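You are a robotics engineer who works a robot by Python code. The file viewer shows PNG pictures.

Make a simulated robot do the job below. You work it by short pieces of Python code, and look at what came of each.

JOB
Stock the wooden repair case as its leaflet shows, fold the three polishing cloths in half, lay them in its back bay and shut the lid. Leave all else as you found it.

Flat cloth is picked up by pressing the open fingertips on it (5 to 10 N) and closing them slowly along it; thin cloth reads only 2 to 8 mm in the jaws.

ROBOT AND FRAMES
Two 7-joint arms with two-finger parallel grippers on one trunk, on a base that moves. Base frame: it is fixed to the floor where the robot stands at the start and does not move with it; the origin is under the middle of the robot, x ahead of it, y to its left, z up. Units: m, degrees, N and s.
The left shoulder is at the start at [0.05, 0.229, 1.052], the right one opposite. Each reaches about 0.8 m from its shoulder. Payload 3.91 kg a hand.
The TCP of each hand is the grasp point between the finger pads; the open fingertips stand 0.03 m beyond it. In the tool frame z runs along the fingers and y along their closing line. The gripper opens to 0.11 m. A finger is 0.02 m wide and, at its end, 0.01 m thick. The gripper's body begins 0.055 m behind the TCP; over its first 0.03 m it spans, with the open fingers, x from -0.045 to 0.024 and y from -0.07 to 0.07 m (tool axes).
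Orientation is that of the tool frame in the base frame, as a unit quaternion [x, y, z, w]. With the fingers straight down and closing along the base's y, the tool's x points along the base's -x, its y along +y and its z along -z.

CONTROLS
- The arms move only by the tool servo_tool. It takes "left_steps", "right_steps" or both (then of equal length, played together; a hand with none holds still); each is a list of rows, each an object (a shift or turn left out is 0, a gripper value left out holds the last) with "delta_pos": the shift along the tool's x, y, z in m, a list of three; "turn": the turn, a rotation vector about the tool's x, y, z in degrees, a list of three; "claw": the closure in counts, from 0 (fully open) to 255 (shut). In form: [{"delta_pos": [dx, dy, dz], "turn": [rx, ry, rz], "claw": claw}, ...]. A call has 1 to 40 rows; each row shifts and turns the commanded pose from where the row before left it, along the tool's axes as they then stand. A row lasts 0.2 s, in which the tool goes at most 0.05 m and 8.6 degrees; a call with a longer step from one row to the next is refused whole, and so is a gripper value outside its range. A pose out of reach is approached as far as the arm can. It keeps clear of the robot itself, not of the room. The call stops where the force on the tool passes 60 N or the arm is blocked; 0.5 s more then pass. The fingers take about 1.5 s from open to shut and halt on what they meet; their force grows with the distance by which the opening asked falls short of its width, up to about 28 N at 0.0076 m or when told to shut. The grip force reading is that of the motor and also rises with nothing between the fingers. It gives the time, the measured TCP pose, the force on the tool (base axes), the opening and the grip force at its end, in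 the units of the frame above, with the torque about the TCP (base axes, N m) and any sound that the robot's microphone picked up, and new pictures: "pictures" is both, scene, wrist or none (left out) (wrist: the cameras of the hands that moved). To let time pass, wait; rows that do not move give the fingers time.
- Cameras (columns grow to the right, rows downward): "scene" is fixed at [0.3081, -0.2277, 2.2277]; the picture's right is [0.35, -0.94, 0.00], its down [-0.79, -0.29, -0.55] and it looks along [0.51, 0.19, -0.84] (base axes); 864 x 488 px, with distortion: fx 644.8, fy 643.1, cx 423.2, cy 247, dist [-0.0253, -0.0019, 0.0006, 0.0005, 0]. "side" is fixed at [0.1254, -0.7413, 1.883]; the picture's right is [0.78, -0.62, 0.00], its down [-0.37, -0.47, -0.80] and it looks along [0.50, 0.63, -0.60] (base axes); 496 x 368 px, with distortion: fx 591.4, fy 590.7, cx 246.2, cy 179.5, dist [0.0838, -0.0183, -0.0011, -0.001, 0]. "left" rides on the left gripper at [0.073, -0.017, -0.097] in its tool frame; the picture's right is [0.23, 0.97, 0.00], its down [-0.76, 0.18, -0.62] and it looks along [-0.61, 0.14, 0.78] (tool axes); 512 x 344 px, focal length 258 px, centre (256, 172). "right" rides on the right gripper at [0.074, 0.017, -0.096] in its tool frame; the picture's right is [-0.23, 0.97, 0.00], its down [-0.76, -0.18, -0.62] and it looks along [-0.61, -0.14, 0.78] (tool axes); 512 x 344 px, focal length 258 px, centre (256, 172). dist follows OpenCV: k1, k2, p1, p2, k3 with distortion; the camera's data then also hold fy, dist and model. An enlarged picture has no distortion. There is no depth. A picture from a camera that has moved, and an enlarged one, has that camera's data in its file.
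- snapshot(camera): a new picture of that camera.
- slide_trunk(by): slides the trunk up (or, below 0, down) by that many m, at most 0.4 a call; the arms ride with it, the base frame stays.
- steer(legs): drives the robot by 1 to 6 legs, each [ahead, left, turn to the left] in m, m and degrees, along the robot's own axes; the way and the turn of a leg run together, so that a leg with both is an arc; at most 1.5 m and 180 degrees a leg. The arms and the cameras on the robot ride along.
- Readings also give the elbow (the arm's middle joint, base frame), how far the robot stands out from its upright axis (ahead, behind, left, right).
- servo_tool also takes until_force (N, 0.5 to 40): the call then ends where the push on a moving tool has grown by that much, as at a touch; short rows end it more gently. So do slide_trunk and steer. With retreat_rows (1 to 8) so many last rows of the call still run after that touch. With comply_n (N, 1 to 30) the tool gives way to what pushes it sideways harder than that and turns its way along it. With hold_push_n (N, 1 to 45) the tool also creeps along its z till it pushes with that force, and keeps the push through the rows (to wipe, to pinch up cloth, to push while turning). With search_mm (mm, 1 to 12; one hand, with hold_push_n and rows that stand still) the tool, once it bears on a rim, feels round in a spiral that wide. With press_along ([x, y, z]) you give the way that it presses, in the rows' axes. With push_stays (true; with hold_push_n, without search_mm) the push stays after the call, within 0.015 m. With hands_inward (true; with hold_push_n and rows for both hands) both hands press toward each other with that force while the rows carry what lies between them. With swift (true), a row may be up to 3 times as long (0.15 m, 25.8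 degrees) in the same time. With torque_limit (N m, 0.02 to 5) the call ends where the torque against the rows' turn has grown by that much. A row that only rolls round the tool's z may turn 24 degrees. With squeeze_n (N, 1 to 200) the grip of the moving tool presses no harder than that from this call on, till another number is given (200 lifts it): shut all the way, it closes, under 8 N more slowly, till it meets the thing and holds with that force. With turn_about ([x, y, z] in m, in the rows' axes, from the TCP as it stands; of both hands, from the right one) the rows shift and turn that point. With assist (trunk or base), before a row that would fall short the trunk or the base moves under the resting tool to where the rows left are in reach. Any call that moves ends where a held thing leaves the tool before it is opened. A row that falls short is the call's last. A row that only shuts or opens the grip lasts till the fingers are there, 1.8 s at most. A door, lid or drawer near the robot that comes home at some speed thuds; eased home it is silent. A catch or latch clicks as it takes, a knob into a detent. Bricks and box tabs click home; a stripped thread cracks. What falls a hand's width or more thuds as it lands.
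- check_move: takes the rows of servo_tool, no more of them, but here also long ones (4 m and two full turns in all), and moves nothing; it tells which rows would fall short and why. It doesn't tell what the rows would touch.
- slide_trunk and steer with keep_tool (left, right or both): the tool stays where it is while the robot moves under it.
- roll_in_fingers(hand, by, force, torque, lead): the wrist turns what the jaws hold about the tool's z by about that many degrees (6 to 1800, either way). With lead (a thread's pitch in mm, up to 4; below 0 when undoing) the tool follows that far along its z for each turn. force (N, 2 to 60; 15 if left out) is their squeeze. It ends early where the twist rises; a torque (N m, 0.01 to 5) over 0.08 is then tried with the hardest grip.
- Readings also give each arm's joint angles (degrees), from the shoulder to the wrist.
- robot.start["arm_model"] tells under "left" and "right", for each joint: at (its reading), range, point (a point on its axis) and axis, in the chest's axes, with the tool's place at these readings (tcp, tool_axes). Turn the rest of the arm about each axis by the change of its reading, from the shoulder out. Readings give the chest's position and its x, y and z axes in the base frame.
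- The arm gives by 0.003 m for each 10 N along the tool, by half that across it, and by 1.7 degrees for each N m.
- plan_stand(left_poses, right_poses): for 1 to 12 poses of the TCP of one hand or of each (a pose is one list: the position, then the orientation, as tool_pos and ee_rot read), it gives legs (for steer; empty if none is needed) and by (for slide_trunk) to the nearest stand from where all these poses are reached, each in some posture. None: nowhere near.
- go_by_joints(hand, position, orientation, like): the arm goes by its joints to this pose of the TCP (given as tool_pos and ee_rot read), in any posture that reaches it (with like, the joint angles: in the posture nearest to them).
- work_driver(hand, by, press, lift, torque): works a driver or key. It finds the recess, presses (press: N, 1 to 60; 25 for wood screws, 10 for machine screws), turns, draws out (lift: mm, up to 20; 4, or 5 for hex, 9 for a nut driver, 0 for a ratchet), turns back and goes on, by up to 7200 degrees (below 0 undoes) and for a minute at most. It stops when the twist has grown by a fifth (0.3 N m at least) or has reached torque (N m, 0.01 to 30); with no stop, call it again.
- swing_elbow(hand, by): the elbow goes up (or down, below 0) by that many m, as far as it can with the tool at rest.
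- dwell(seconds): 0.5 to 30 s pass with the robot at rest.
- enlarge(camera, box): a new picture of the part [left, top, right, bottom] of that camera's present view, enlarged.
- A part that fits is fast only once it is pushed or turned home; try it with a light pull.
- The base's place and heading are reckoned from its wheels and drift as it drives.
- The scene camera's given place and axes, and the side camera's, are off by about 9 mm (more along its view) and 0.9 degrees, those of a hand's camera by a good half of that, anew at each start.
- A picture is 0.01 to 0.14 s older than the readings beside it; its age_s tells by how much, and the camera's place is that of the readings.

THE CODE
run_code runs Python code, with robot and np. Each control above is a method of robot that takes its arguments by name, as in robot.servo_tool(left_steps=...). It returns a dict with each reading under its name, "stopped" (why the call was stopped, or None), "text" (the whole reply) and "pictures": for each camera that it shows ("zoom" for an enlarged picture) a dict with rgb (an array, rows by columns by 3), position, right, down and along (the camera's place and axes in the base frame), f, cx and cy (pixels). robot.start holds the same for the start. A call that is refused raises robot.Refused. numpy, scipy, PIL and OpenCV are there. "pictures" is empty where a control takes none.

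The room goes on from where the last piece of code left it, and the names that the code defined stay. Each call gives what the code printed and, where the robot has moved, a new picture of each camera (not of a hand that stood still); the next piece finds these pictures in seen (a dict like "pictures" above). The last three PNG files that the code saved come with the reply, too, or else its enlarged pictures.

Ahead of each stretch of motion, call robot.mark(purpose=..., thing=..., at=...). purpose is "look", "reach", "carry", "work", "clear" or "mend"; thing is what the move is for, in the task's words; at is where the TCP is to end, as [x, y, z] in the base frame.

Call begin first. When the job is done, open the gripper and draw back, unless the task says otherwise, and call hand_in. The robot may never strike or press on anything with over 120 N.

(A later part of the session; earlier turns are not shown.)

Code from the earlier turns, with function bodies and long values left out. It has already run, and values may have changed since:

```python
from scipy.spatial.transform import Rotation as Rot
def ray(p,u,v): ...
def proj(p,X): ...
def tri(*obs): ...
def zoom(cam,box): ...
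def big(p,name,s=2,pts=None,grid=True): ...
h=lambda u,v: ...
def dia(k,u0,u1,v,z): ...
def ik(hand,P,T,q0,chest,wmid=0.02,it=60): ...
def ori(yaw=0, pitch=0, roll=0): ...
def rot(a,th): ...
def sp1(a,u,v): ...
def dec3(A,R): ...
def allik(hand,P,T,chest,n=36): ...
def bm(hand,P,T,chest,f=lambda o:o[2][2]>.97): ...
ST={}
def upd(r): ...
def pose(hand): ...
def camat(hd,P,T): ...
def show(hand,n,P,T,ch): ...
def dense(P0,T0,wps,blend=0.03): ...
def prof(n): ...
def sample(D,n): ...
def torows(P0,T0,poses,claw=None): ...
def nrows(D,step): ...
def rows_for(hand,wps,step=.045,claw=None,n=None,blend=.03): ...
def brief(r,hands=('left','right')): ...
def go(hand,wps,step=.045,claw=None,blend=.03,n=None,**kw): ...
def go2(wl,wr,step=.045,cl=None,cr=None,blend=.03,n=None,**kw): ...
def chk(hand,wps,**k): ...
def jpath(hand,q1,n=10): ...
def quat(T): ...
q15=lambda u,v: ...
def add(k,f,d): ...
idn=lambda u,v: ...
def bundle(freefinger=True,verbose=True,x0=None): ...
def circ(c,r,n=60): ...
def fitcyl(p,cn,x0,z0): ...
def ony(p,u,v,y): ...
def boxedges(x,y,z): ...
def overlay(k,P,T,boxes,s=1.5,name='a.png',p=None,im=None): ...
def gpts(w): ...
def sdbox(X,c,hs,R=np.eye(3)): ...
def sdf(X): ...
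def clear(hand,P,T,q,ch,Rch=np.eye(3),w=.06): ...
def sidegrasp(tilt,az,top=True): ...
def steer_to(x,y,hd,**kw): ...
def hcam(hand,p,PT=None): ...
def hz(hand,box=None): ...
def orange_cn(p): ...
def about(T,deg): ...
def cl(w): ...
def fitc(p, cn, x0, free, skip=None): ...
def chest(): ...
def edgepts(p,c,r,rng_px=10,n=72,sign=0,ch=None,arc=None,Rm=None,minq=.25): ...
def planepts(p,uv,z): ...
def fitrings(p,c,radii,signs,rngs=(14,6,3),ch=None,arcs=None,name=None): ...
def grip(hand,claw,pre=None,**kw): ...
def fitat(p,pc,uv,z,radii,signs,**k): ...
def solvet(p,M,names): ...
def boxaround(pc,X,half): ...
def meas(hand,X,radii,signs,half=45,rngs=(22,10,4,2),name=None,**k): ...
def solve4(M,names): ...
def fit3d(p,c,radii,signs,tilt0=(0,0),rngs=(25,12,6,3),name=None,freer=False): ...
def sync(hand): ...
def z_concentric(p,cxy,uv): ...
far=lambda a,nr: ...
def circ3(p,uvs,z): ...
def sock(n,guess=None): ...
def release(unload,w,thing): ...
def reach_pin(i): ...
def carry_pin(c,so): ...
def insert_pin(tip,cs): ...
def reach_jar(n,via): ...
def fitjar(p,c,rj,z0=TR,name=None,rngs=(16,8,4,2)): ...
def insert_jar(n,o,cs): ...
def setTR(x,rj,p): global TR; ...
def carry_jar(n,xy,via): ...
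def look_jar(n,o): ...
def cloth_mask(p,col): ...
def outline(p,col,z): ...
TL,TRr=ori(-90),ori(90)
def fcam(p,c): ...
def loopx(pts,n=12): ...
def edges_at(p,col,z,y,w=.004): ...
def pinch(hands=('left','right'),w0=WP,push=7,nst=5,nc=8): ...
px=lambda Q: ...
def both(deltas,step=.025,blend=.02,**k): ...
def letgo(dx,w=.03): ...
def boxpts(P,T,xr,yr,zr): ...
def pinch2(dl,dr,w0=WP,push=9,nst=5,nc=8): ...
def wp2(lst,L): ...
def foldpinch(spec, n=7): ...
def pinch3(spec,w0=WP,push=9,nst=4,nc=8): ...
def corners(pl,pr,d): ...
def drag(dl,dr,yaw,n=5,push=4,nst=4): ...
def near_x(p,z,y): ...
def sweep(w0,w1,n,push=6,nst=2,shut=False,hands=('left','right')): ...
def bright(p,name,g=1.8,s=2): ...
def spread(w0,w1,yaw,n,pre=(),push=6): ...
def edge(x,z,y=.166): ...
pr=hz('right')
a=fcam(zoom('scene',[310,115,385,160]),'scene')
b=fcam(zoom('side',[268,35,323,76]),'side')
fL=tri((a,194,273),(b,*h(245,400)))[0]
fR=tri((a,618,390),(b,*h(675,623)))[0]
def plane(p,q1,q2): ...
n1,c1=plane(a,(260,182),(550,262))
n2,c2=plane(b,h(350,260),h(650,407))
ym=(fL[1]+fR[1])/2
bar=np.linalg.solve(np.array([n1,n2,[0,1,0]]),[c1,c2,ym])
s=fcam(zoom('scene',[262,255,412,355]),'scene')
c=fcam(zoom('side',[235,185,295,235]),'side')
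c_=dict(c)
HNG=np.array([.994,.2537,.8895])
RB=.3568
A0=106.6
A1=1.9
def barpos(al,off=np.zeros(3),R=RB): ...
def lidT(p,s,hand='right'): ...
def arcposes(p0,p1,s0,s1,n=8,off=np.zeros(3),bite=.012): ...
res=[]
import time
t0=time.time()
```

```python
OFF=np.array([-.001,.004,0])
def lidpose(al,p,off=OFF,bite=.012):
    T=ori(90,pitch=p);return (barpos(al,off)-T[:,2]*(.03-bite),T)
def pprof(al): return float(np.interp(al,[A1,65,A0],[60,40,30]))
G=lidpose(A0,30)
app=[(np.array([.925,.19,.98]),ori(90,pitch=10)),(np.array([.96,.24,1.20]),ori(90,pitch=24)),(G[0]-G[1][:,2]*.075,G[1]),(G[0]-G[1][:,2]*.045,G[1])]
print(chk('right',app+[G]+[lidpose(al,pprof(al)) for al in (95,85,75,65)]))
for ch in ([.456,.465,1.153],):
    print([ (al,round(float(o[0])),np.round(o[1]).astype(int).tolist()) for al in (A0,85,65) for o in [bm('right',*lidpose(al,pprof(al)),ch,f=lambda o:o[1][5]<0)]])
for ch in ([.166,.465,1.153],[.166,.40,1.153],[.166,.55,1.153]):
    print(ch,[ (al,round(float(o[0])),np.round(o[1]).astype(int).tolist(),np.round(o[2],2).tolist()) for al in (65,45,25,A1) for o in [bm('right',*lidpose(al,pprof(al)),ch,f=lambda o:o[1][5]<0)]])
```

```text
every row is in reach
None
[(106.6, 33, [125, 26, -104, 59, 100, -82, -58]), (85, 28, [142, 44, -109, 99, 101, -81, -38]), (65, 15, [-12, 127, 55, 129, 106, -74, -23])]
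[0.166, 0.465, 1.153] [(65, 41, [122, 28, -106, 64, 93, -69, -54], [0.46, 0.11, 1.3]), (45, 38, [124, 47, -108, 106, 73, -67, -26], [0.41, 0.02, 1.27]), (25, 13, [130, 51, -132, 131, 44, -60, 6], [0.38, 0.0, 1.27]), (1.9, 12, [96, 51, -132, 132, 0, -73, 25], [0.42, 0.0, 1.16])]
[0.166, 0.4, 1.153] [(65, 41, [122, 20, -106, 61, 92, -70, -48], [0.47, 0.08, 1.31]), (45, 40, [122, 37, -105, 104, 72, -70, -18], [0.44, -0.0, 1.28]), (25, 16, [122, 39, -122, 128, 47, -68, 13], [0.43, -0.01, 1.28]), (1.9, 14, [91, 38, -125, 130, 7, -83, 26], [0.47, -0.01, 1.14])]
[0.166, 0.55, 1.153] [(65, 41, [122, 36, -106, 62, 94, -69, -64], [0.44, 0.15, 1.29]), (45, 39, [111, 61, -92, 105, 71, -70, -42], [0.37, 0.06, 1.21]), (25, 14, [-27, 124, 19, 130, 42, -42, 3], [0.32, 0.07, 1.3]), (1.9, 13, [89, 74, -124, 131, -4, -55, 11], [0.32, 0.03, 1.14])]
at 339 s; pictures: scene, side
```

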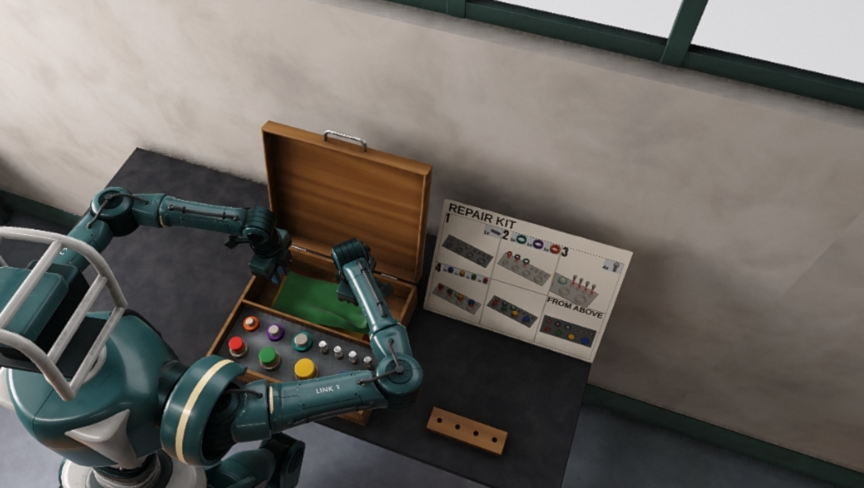

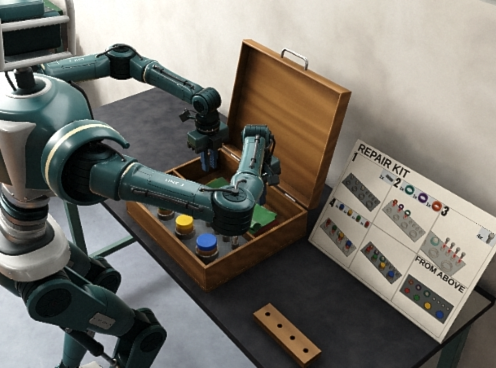

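```python
robot.mark(purpose='reach',thing='lid of the repair case',at=[float(v) for v in G[0]])
wl=[(np.array([.90,.39,.975]),TL),(np.array([.82,.66,1.03]),TL)]
r=go2(wl,app,step=.04,blend=.04,cl=cl(.08),cr=cl(.03))
pr=hz('right');big(pr,'r.png',pts=np.array([np.ravel(proj(pr,barpos(A0,OFF)+[0,dy,0])) for dy in(-.03,0,.03)]+[np.ravel(proj(pr,q+OFF)) for q in(fL,fR)]))
big(zoom('scene',[200,235,430,425]),'s.png',2)
```

```text
t=342.5 stopped=None
 left [0.8212 0.6602 1.0317] q[0.71, 0.704, 0.0, -0.001] F[-0.2, -0.5, 0.7] w=0.0799 g=0.1 j=[ 98.  54. -85. 123. 100. -97. -20.]
 right [1.0641 0.2561 1.2853] q[-0.683, 0.683, -0.183, 0.184] F[0.1, -0.1, 0.5] w=0.03 g=0.0 j=[ 114.   26.  -72.   59.   78. -100.  -59.]
  left joints allow a turn about the tool's z of: [150.0, -190.0]
  right joints allow a turn about the tool's z of: [240.0, -110.0]
at 342 s; pictures: scene, right, left, side, r.png, s.png
```

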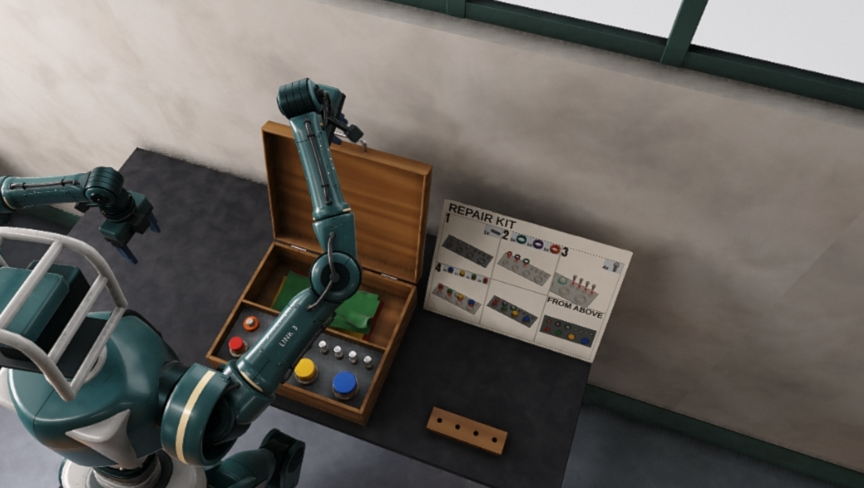

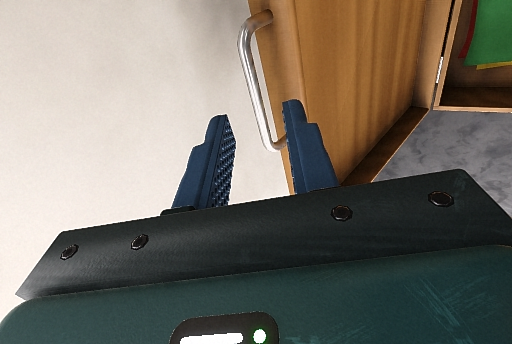

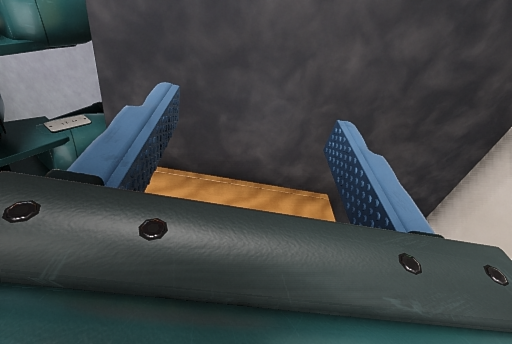

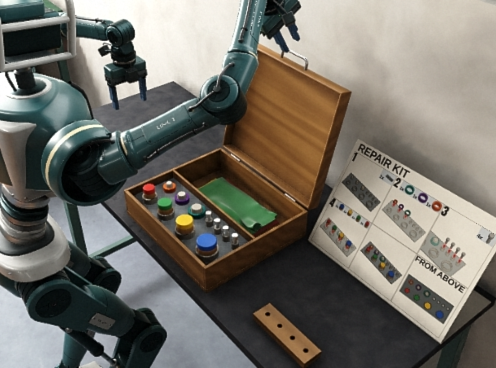

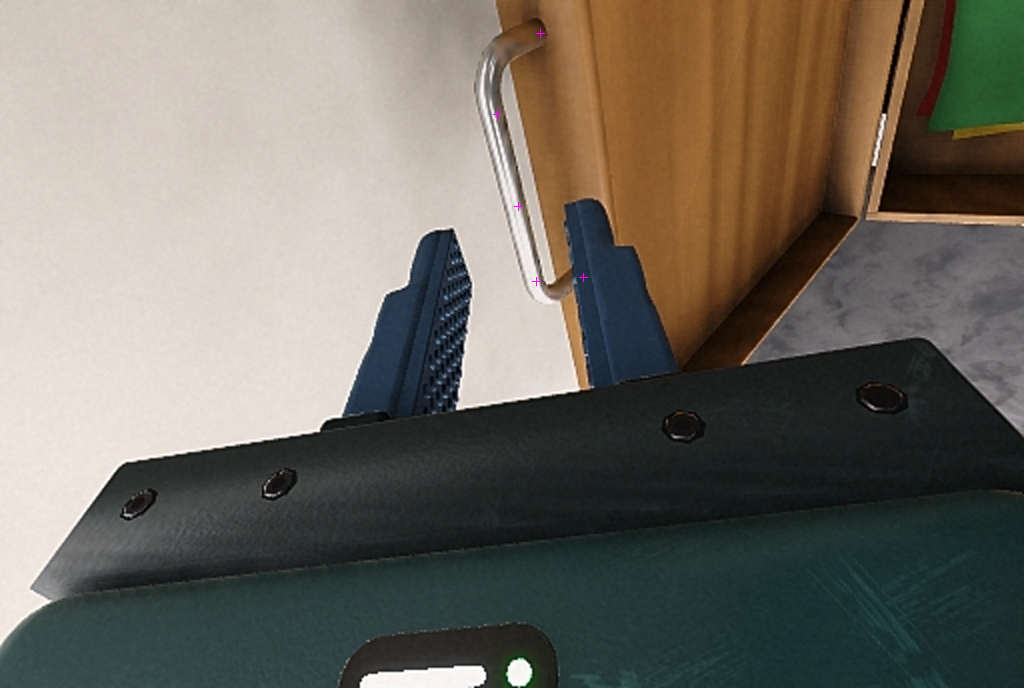

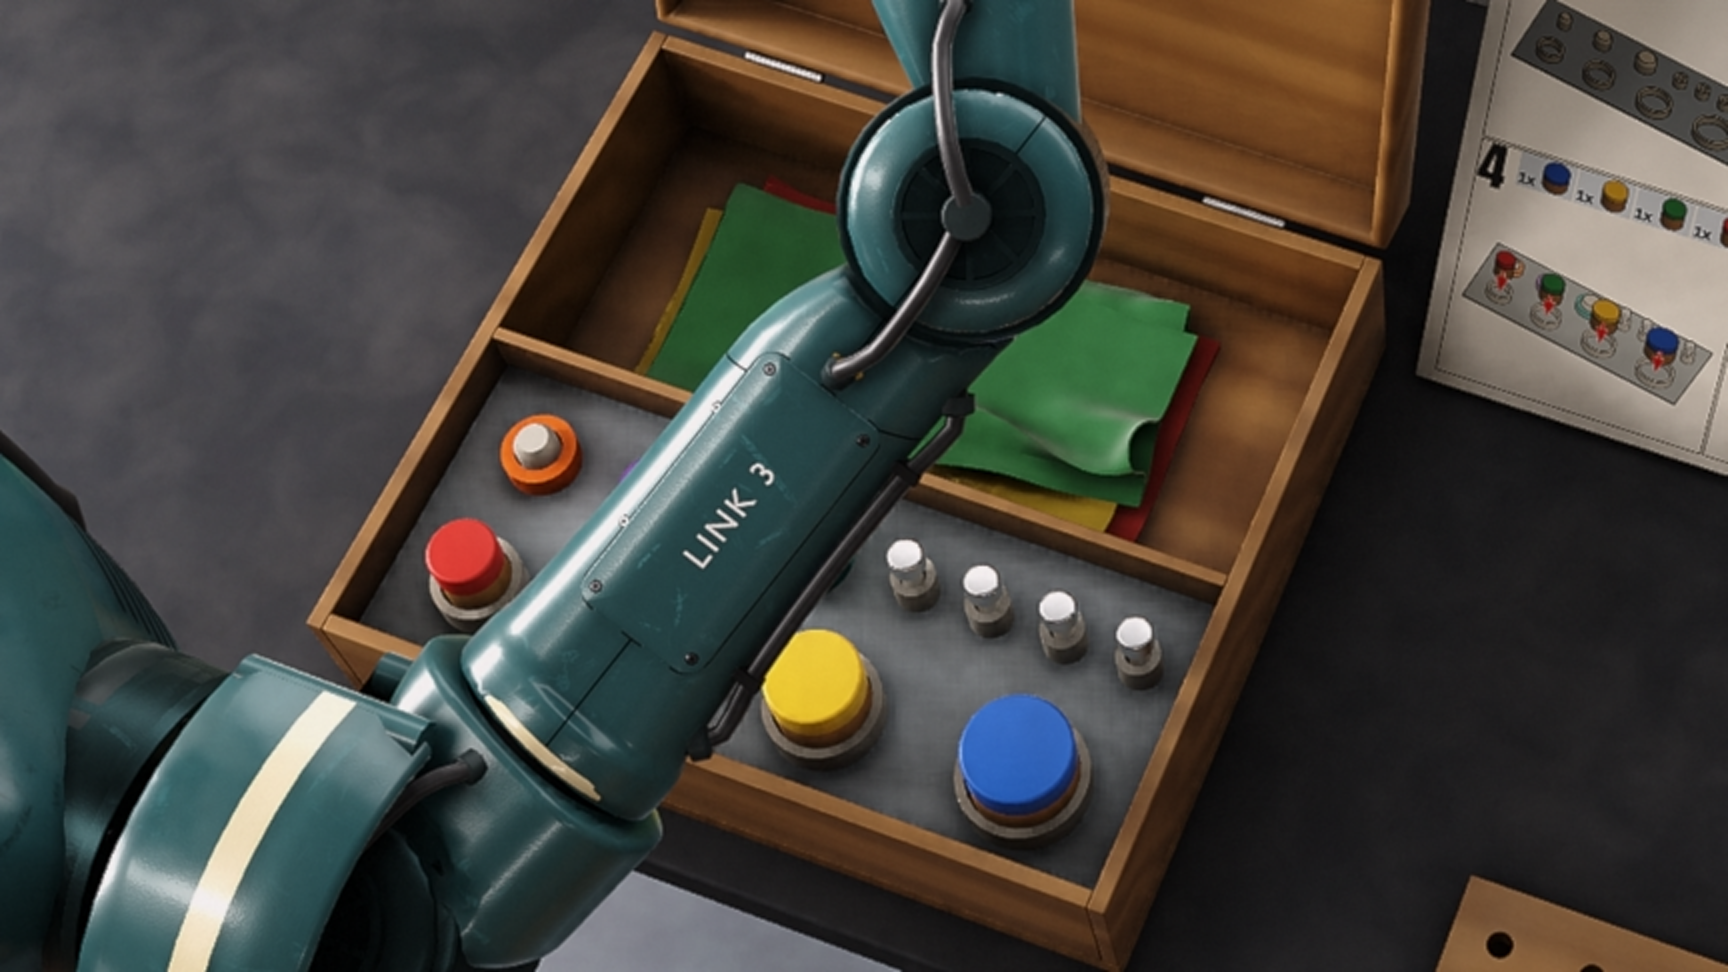

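```python
big(zoom('side',[120,135,320,285]),'s.png',2)
r=go('right',[G],step=.015,claw=cl(.02),until_force=6)
if not r['stopped']:
    r=grip('right',255,squeeze_n=10)
pr=hz('right');big(pr,'r.png',pts=np.array([np.ravel(proj(pr,barpos(A0,OFF)+[0,dy,0])) for dy in(-.03,0,.03)]+[np.ravel(proj(pr,q+OFF)) for q in(fL,fR)]))
```

```text
t=344.6 stopped=None
 right [1.0863 0.2574 1.2468] q[-0.683, 0.683, -0.183, 0.184] F[0.2, -0.2, 0.5] w=0.0201 g=0.1 j=[110.  26. -73.  59.  76. -96. -59.]
  right joints allow a turn about the tool's z of: [230.0, -110.0]
t=346.0 stopped=None
 right [1.0864 0.258  1.2474] q[-0.682, 0.685, -0.181, 0.182] F[1.4, -0.4, 0.2] w=0.0076 g=21.9 j=[110.  25. -73.  58.  76. -96. -59.]
  right joints allow a turn about the tool's z of: [230.0, -110.0]
at 346 s; pictures: scene, right, side, s.png, r.png
```

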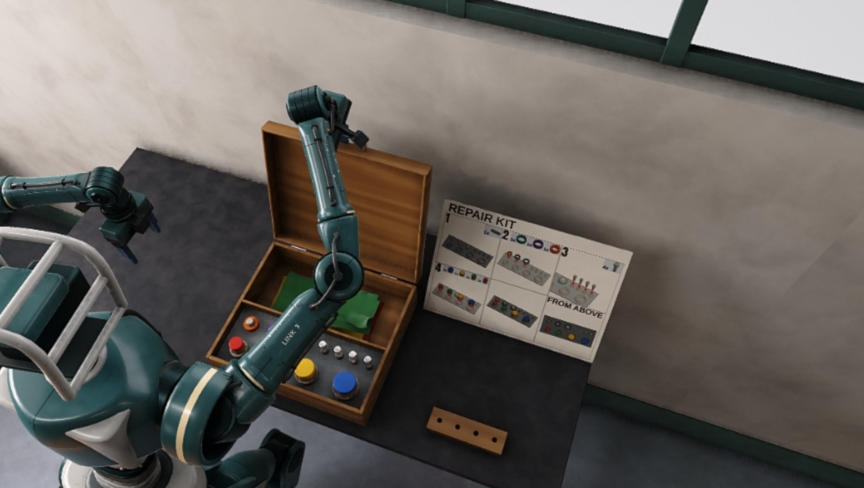

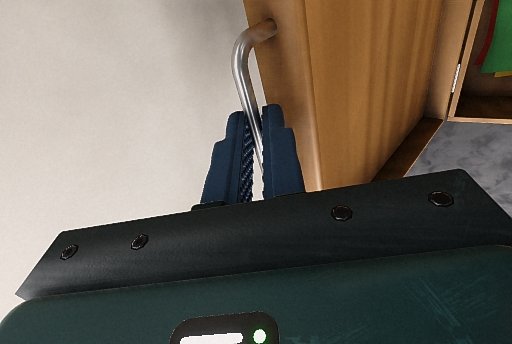

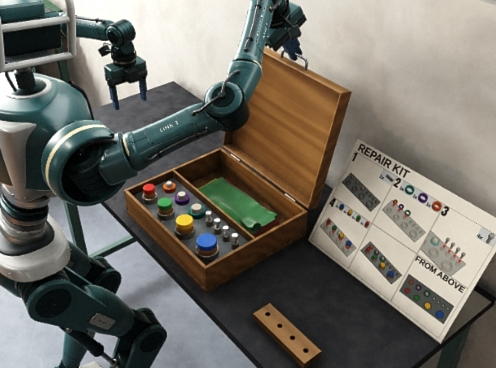

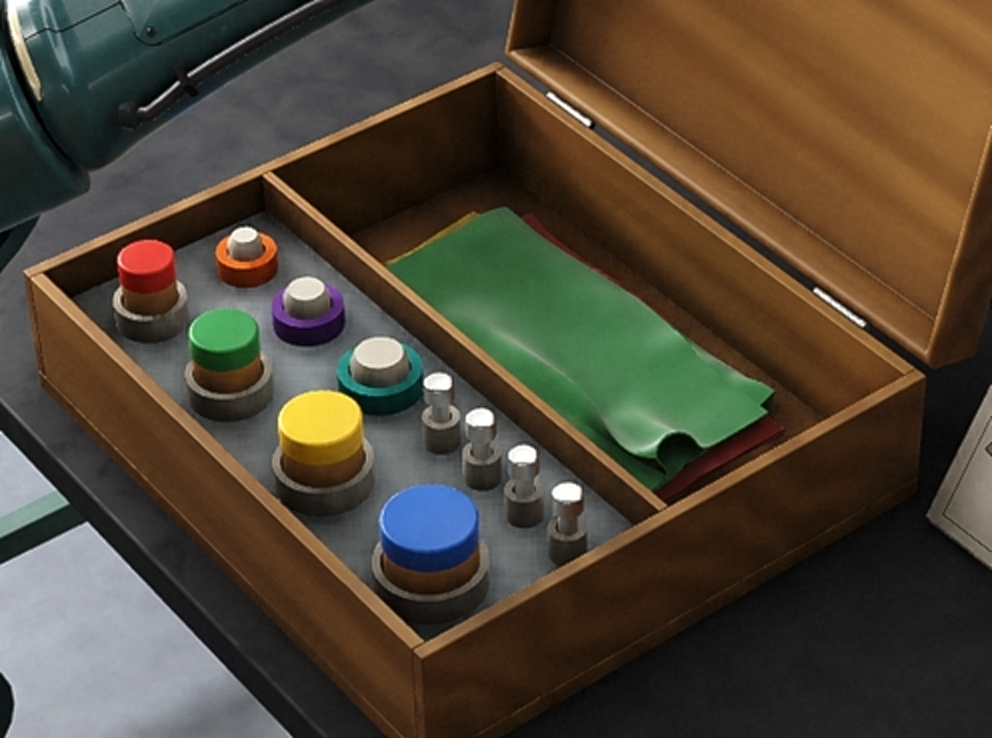

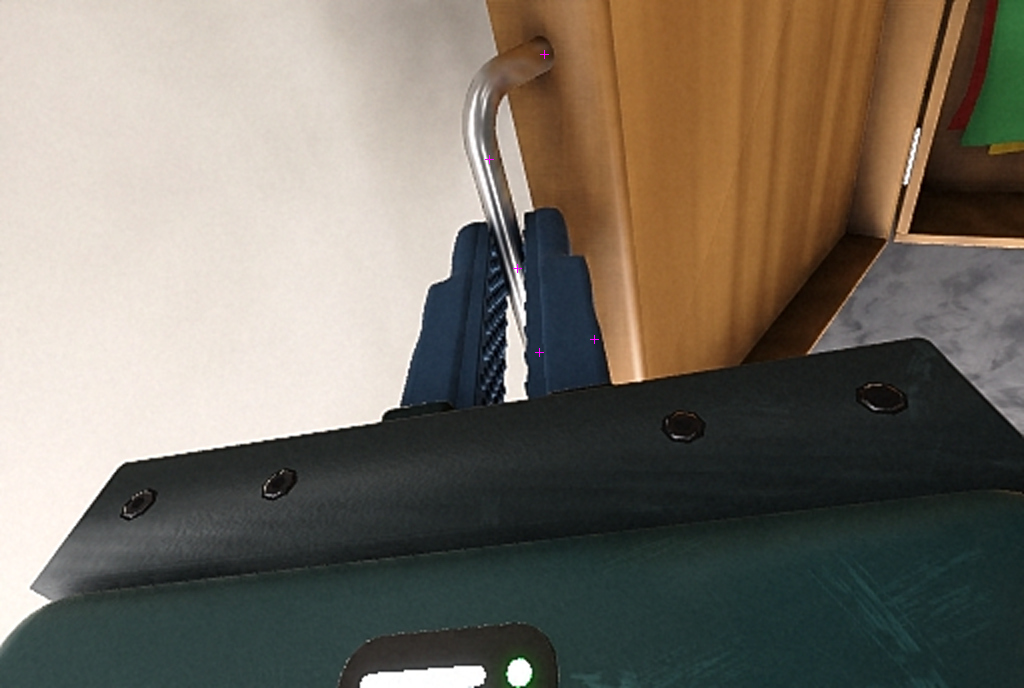

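```python
def arc(als,off=OFF,**k):
    P,T=pose('right')
    rows=torows(P,T,[lidpose(al,pprof(al),off) for al in als])
    r=upd(robot.servo_tool(right_steps=rows,**k));brief(r,('right',));print(r['text'][-300:] if 'sound' in r['text'].lower() or 'heard' in r['text'].lower() else '');return r
def barpic(al,off=OFF,name='r.png'):
    pr=hz('right');ft=[barpos(al,off,RB-.0267)+[0,s*.045,0] for s in(-1,1)]
    big(pr,name,pts=np.array([np.ravel(proj(pr,barpos(al,off)+[0,dy,0])) for dy in(-.03,0,.03)]+[np.ravel(proj(pr,q)) for q in ft]));return pr
robot.mark(purpose='work',thing='lid of the repair case',at=[float(v) for v in lidpose(A1,60)[0]])
r=arc([105.8,104.3,102.3,100,97.5,95])
print(r['right_wrist_torque'])
pr=barpic(95)
```

```text
t=347.7 stopped=None
 right [1.0134 0.2579 1.261 ] q[-0.677, 0.678, -0.199, 0.203] F[1.1, 0.4, 4.0] w=0.0076 g=22.1 j=[ 111.   36.  -71.   82.   79. -100.  -46.]
  right joints allow a turn about the tool's z of: [220.0, -120.0]

[0.11, -0.08, -0.05]
at 348 s; pictures: scene, right, side, r.png
```

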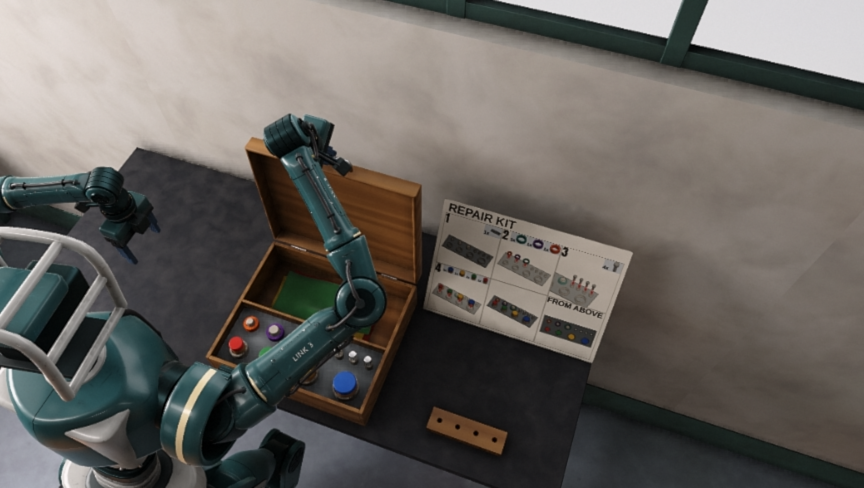

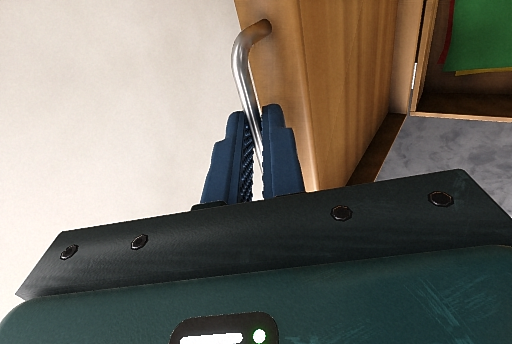

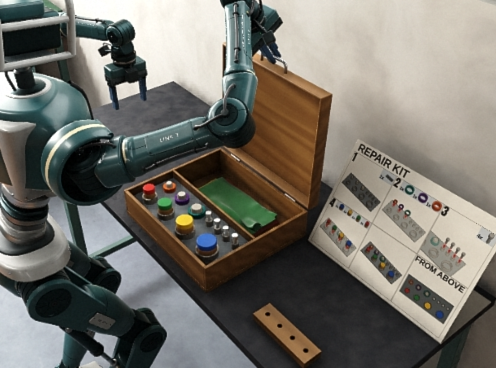

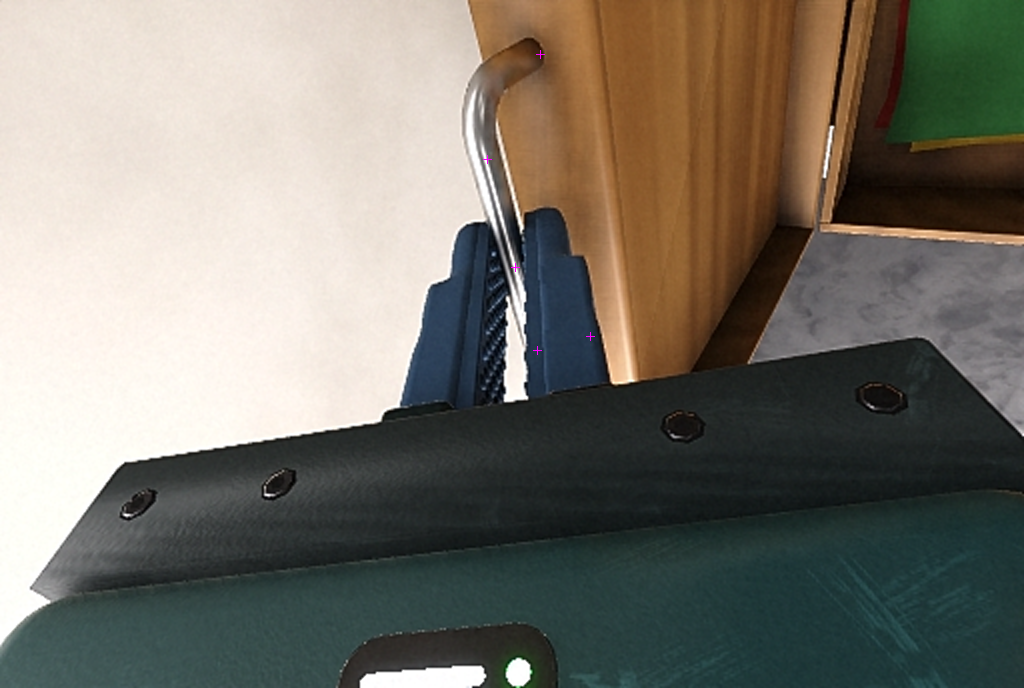

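```python
print(ST.keys() if hasattr(ST,'keys') else ST)
p=robot.snapshot(camera='scene')['pictures']['scene']
from PIL import Image
Image.fromarray(p['rgb']).save('s.png')
p=robot.snapshot(camera='side')['pictures']['side']
Image.fromarray(p['rgb']).save('s2.png')
p=robot.snapshot(camera='right')['pictures']['right']
Image.fromarray(p['rgb']).save('s3.png')
```

```text
dict_keys(['stopped', 'time', 'left_tool_pos', 'left_ee_rot', 'left_wrist_force', 'left_wrist_torque', 'left_width', 'left_grasp_force', 'left_joint angles', 'left_elbow', 'right_tool_pos', 'right_ee_rot', 'right_wrist_force', 'right_wrist_torque', 'right_width', 'right_grasp_force', 'right_joint angles', 'right_elbow', 'trunk travel left (down, up)', 'robot x, y, heading', 'stands out', 'chest position', 'chest axes', 'arm_model', "left joints allow a turn about the tool's z of", 'left_mean force', 'right_mean force', 'stopped in row 3 (left hand)', 'stopped in row 6 (left hand)', "right joints allow a turn about the tool's z of", 'stopped in row 9 (right hand)', 'stopped in row 12 (right hand)', 'stopped in row 8 (right hand)', 'stopped in row 7 (right hand)', 'stopped in row 11 (left hand)', 'right_still pressing with'])
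at 348 s; pictures: s.png, s2.png, s3.png
```

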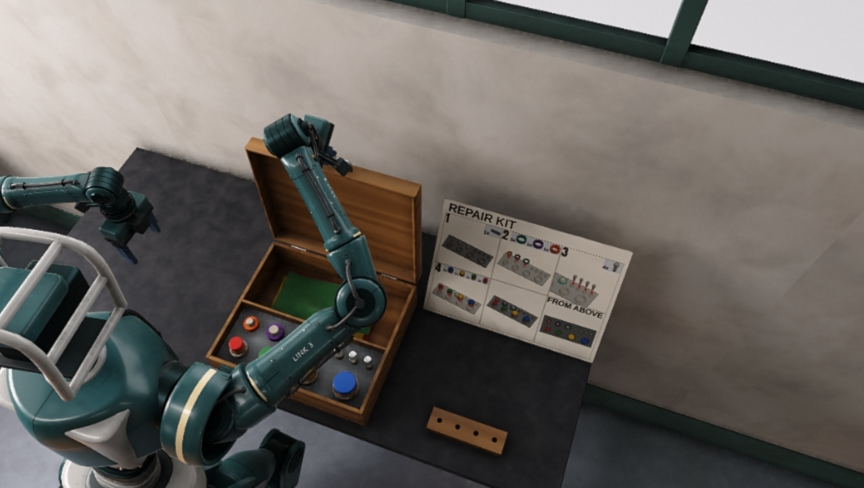

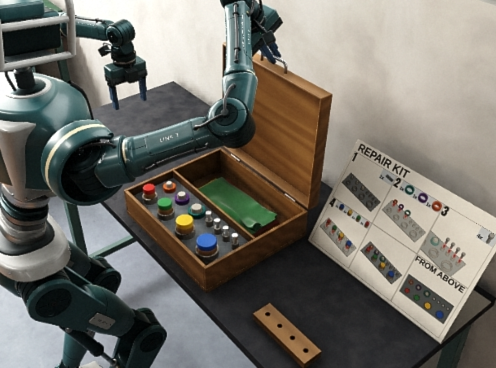

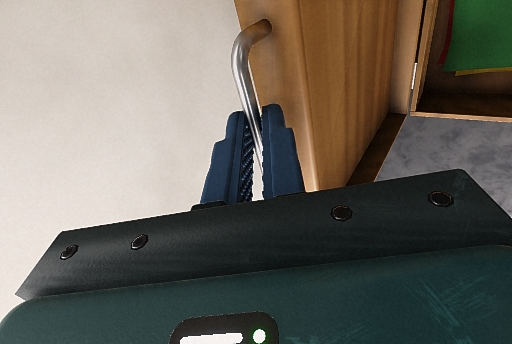

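```python
print(ST['right_elbow'],ST['right_tool_pos'],ST['chest position'],ST['robot x, y, heading'],ST['trunk travel left (down, up)'],ST['stands out'])
P,T=pose('right')
als=np.arange(92,64.9,-3)
rows=torows(P,T,[lidpose(al,pprof(al),OFF) for al in als])
print(robot.check_move(right_steps=rows)['text'])
for al in (95,80,65,50,30,15,1.9): 
    p,t=lidpose(al,pprof(al));print(al,p.round(3),t[:,2].round(2),(p-t[:,2]*.25).round(3))
```

```text
[0.7469, 0.0678, 1.2531] [1.0134, 0.2579, 1.261] [0.456, 0.4654, 1.1523] [0.4579, 0.465, -0.1] [-0.372, 0.131] [0.58, 0.3, 0.53, 0.47]
every row is in reach
95 [1.014 0.258 1.26 ] [ 0.54  0.   -0.84] [0.879 0.258 1.47 ]
80 [0.92  0.258 1.255] [ 0.59  0.   -0.8 ] [0.772 0.258 1.457]
65 [0.831 0.258 1.227] [ 0.64  0.   -0.77] [0.67  0.258 1.418]
50 [0.751 0.258 1.176] [ 0.7   0.   -0.71] [0.575 0.258 1.353]
30 [0.67  0.258 1.079] [ 0.78  0.   -0.63] [0.475 0.258 1.236]
15 [0.633 0.258 0.992] [ 0.83  0.   -0.56] [0.427 0.258 1.132]
1.9 [0.621 0.258 0.91 ] [ 0.87  0.   -0.5 ] [0.404 0.258 1.035]
at 348 s; pictures: scene, side
```

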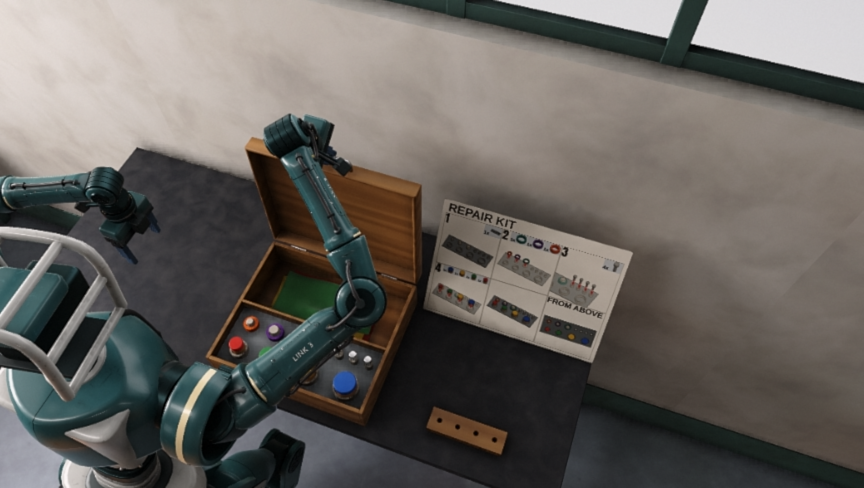

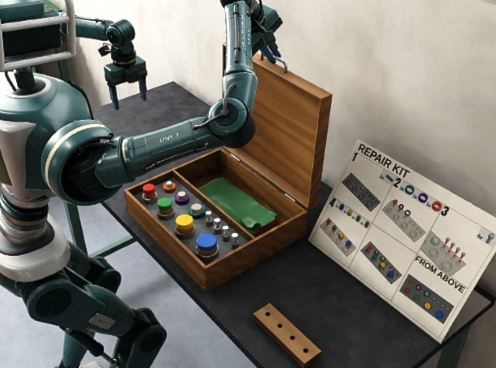

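```python
robot.mark(purpose='work',thing='lid of the repair case',at=[float(v) for v in lidpose(65,pprof(65))[0]])
r=arc(np.arange(92,64.9,-3))
print(r['right_elbow'],r['chest position'])
barpic(65);
```

```text
t=350.1 stopped=None
 right [0.8294 0.2576 1.2266] q[0.665, -0.664, 0.244, -0.24] F[-2.4, 1.1, 3.6] w=0.0079 g=22.7 j=[ 116.   56.  -66.  129.   92. -105.  -18.]
  right joints allow a turn about the tool's z of: [190.0, -150.0]

[0.6719, -0.0111, 1.2421] [0.4555, 0.4654, 1.1525]
at 350 s; pictures: scene, right, side, r.png
```

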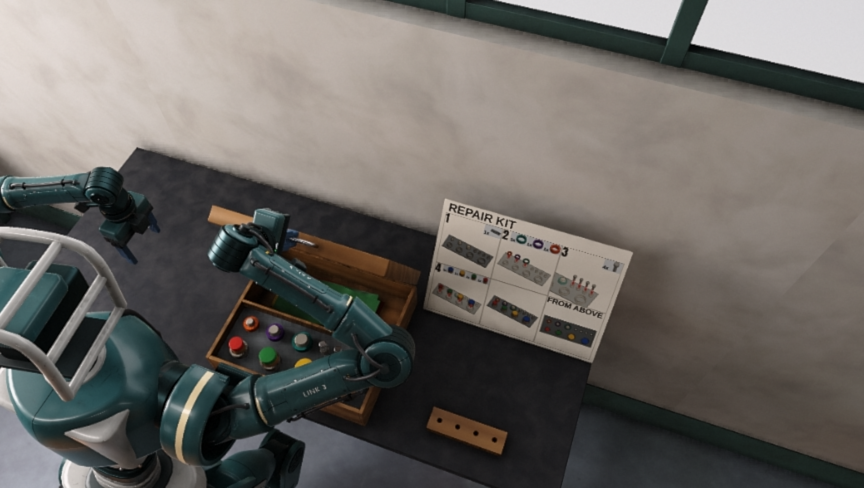

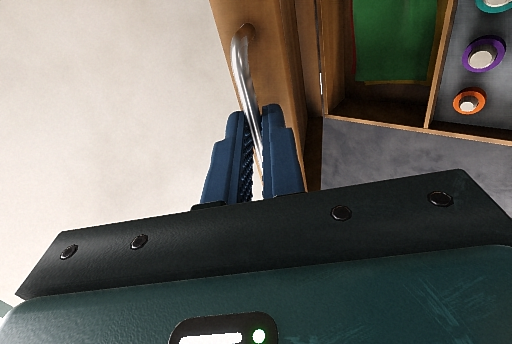

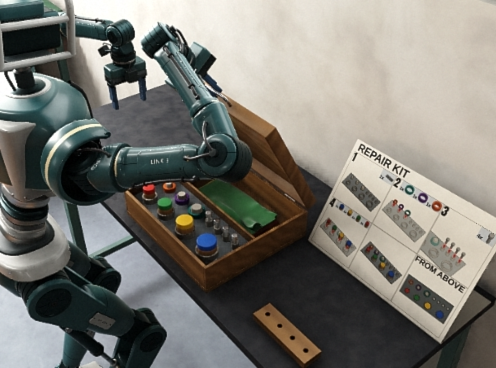

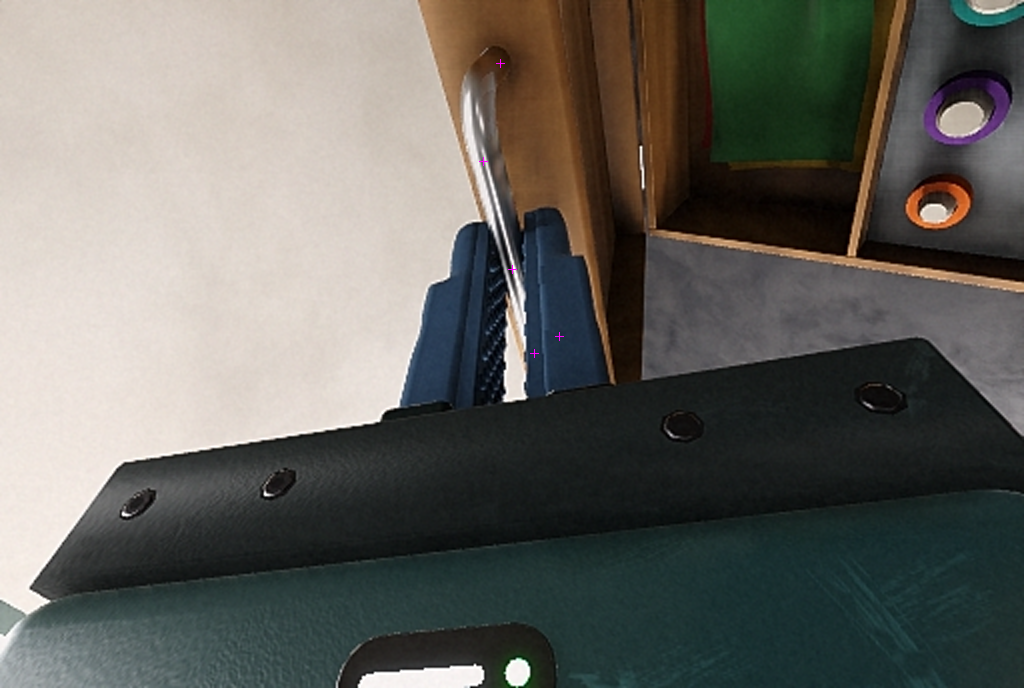

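```python
P,T=pose('right')
pre_pic=hz('right');preP=P.copy()
for d in (0.26,0.29,0.32):
    wps=[(P+[d*k/4,0,0],T) for k in range(1,5)]+[(lidpose(al,pprof(al))[0]+[d,0,0],lidpose(al,pprof(al))[1]) for al in list(np.arange(60,2,-5))+[1.9]]
    pe,te=wps[-1]
    wps+=[(pe-te[:,2]*.04,te),(pe-te[:,2]*.07+[0,-.03,.03],te)]
    print(d,robot.check_move(right_steps=torows(P,T,wps))['text'])
```

```text
0.26 right hand would fall short: row 18, 19 (row 18: joint 4 at its end (1 is at the shoulder); short by 0.009 m and 0.0 degrees; the last pose is in reach with the trunk moved by 0.1 m; with assist the robot looks for a place from which the rows are in reach)
0.29 right hand would fall short: row 19 (row 19: joint 4 at its end (1 is at the shoulder); short by 0.039 m and 0.0 degrees; the last pose is in reach with the trunk moved by 0.1 m; with assist the robot looks for a place from which the rows are in reach)
0.32 every row is in reach
at 350 s; pictures: scene, side
```

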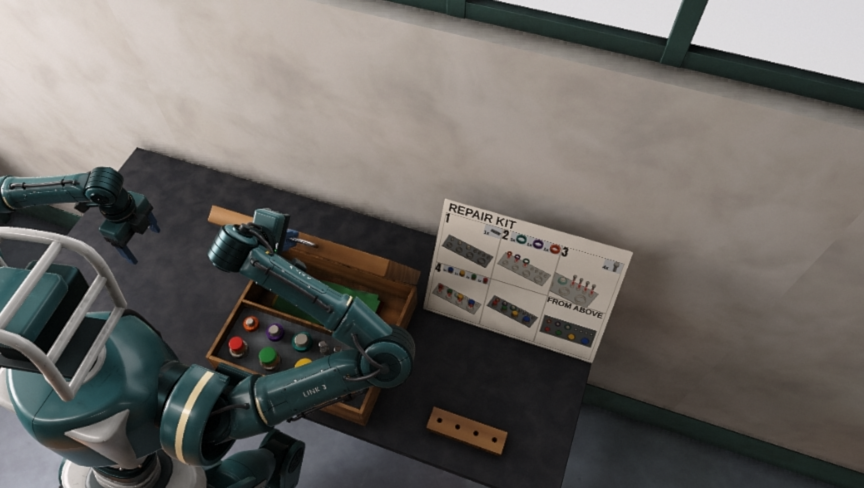

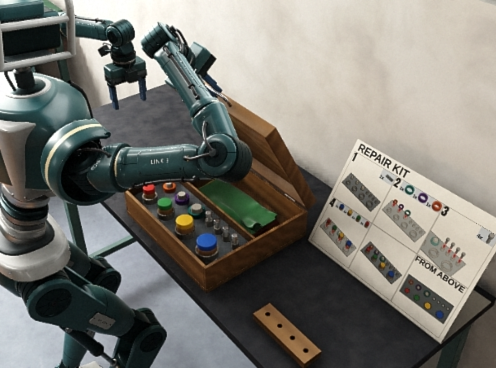

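```python
robot.mark(purpose='work',thing='lid of the repair case',at=[float(v) for v in lidpose(1.9,pprof(1.9))[0]])
r=upd(robot.steer(legs=[[-0.32,0,0]],keep_tool='right'));brief(r);print(ST['robot x, y, heading'],ST['chest position'],r['right_elbow'])
post_pic=barpic(65)
```

```text
t=357.0 stopped=None
 left [0.4974 0.6608 1.0314] q[0.71, 0.705, 0.001, -0.001] F[-0.3, -0.3, 0.4] w=0.0799 g=0.1 j=[ 98.  54. -85. 123. 100. -97. -20.]
 right [0.8284 0.2574 1.2253] q[0.666, -0.665, 0.243, -0.235] F[0.3, -1.0, -1.6] w=0.0076 g=22.0 j=[107.  22. -76.  50.  70. -81. -63.]
[0.1323, 0.463, 0.0] [0.1323, 0.4653, 1.152] [0.4631, 0.14, 1.243]
at 357 s; pictures: scene, left, side, r.png
```

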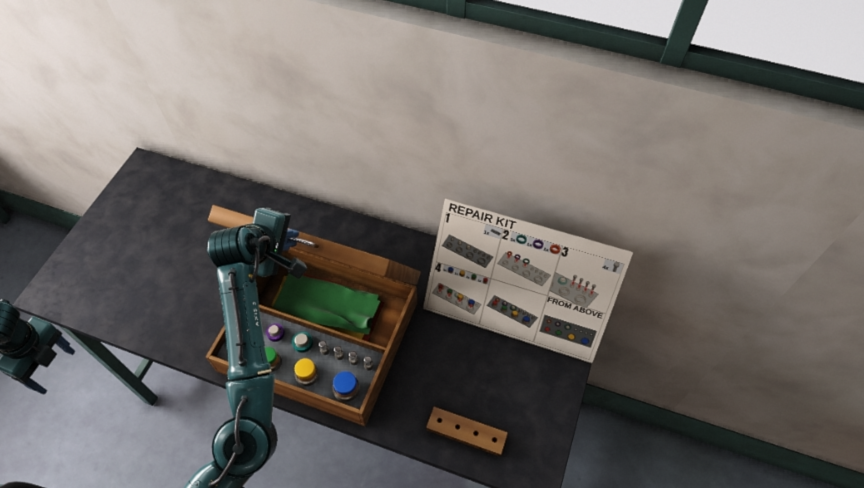

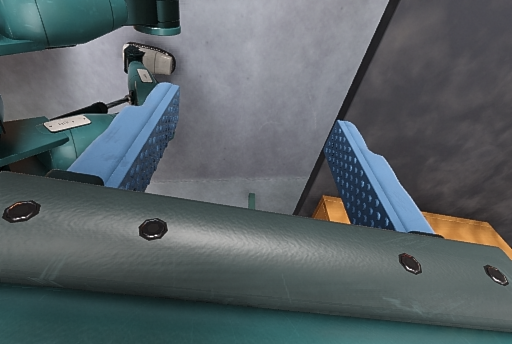

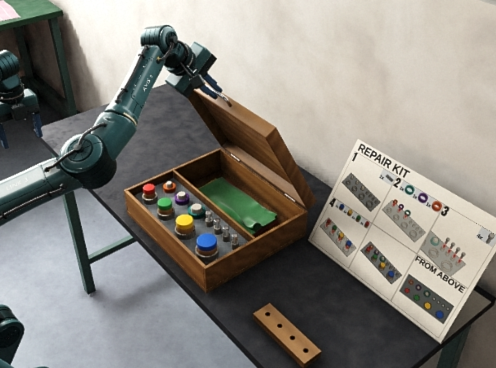

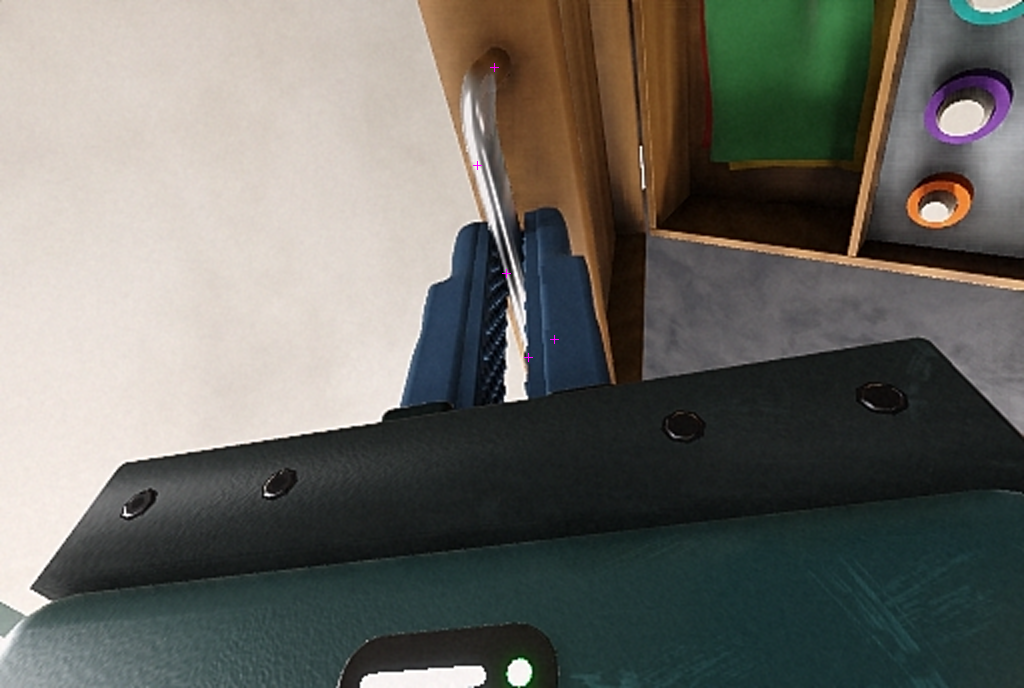

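```python
a=robot.enlarge(camera='scene',box=[195,255,435,430])['pictures']['zoom'];Image.fromarray(a['rgb']).save('a.png')
b=robot.enlarge(camera='scene',box=[415,190,645,370])['pictures']['zoom'];Image.fromarray(b['rgb']).save('b.png')
c=robot.enlarge(camera='side',box=[115,135,325,295])['pictures']['zoom'];Image.fromarray(c['rgb']).save('c.png')
```

```text
at 357 s; pictures: a.png, b.png, c.png
```

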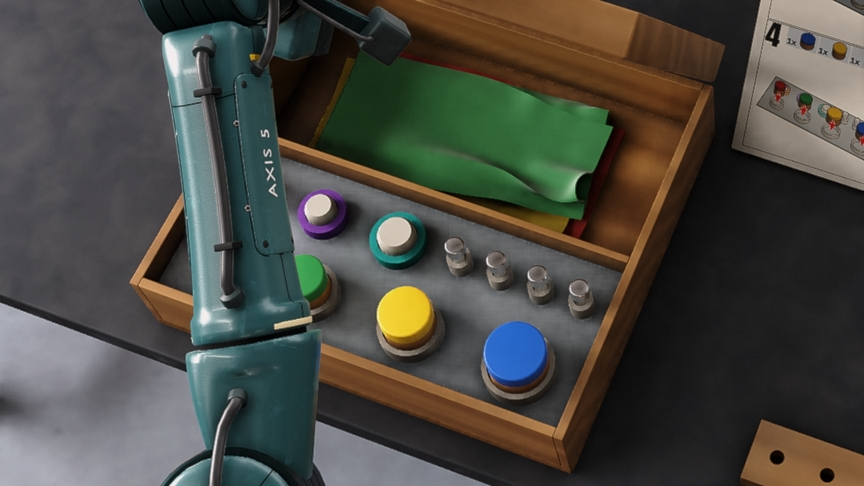

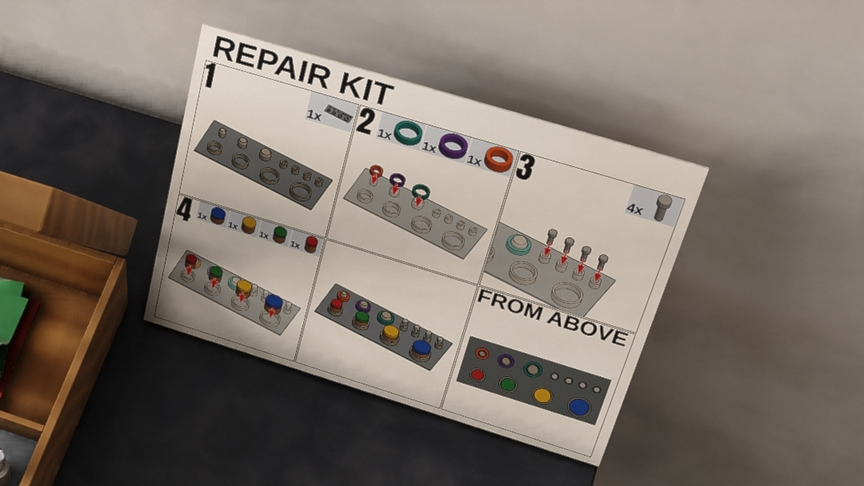

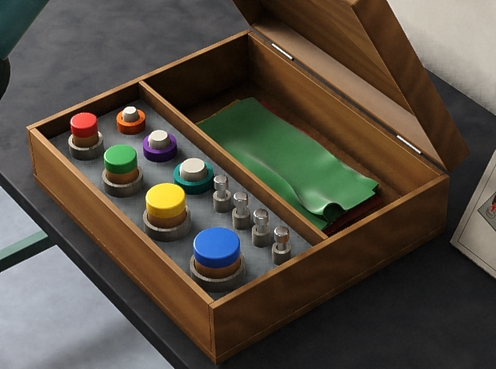

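```python
OFF2=np.array([-.002,.004,-.001])
als=[63,60,57,54,51,48,45,42,39,36,33,30,27,24,21,18.5,16,14,12.2,10.7,9.5]
P,T=pose('right')
print(robot.check_move(right_steps=torows(P,T,[lidpose(al,pprof(al),OFF2) for al in als]))['text'])
r=arc(als,off=OFF2)
print(r['right_elbow'],r['chest position'],r['right_wrist_torque'])
barpic(9.5,OFF2);
```

```text
every row is in reach
t=361.6 stopped=None
 right [0.6246 0.2567 0.9558] q[0.621, -0.62, 0.343, -0.335] F[1.4, -3.7, -1.8] w=0.0076 g=22.2 j=[ 73.  59. -91. 129.  15. -72.  -5.]
  right joints allow a turn about the tool's z of: [260.0, -200.0]

[0.3531, -0.0182, 1.099] [0.1327, 0.4651, 1.1524] [-0.29, 0.11, 0.04]
at 362 s; pictures: scene, right, side, r.png
```

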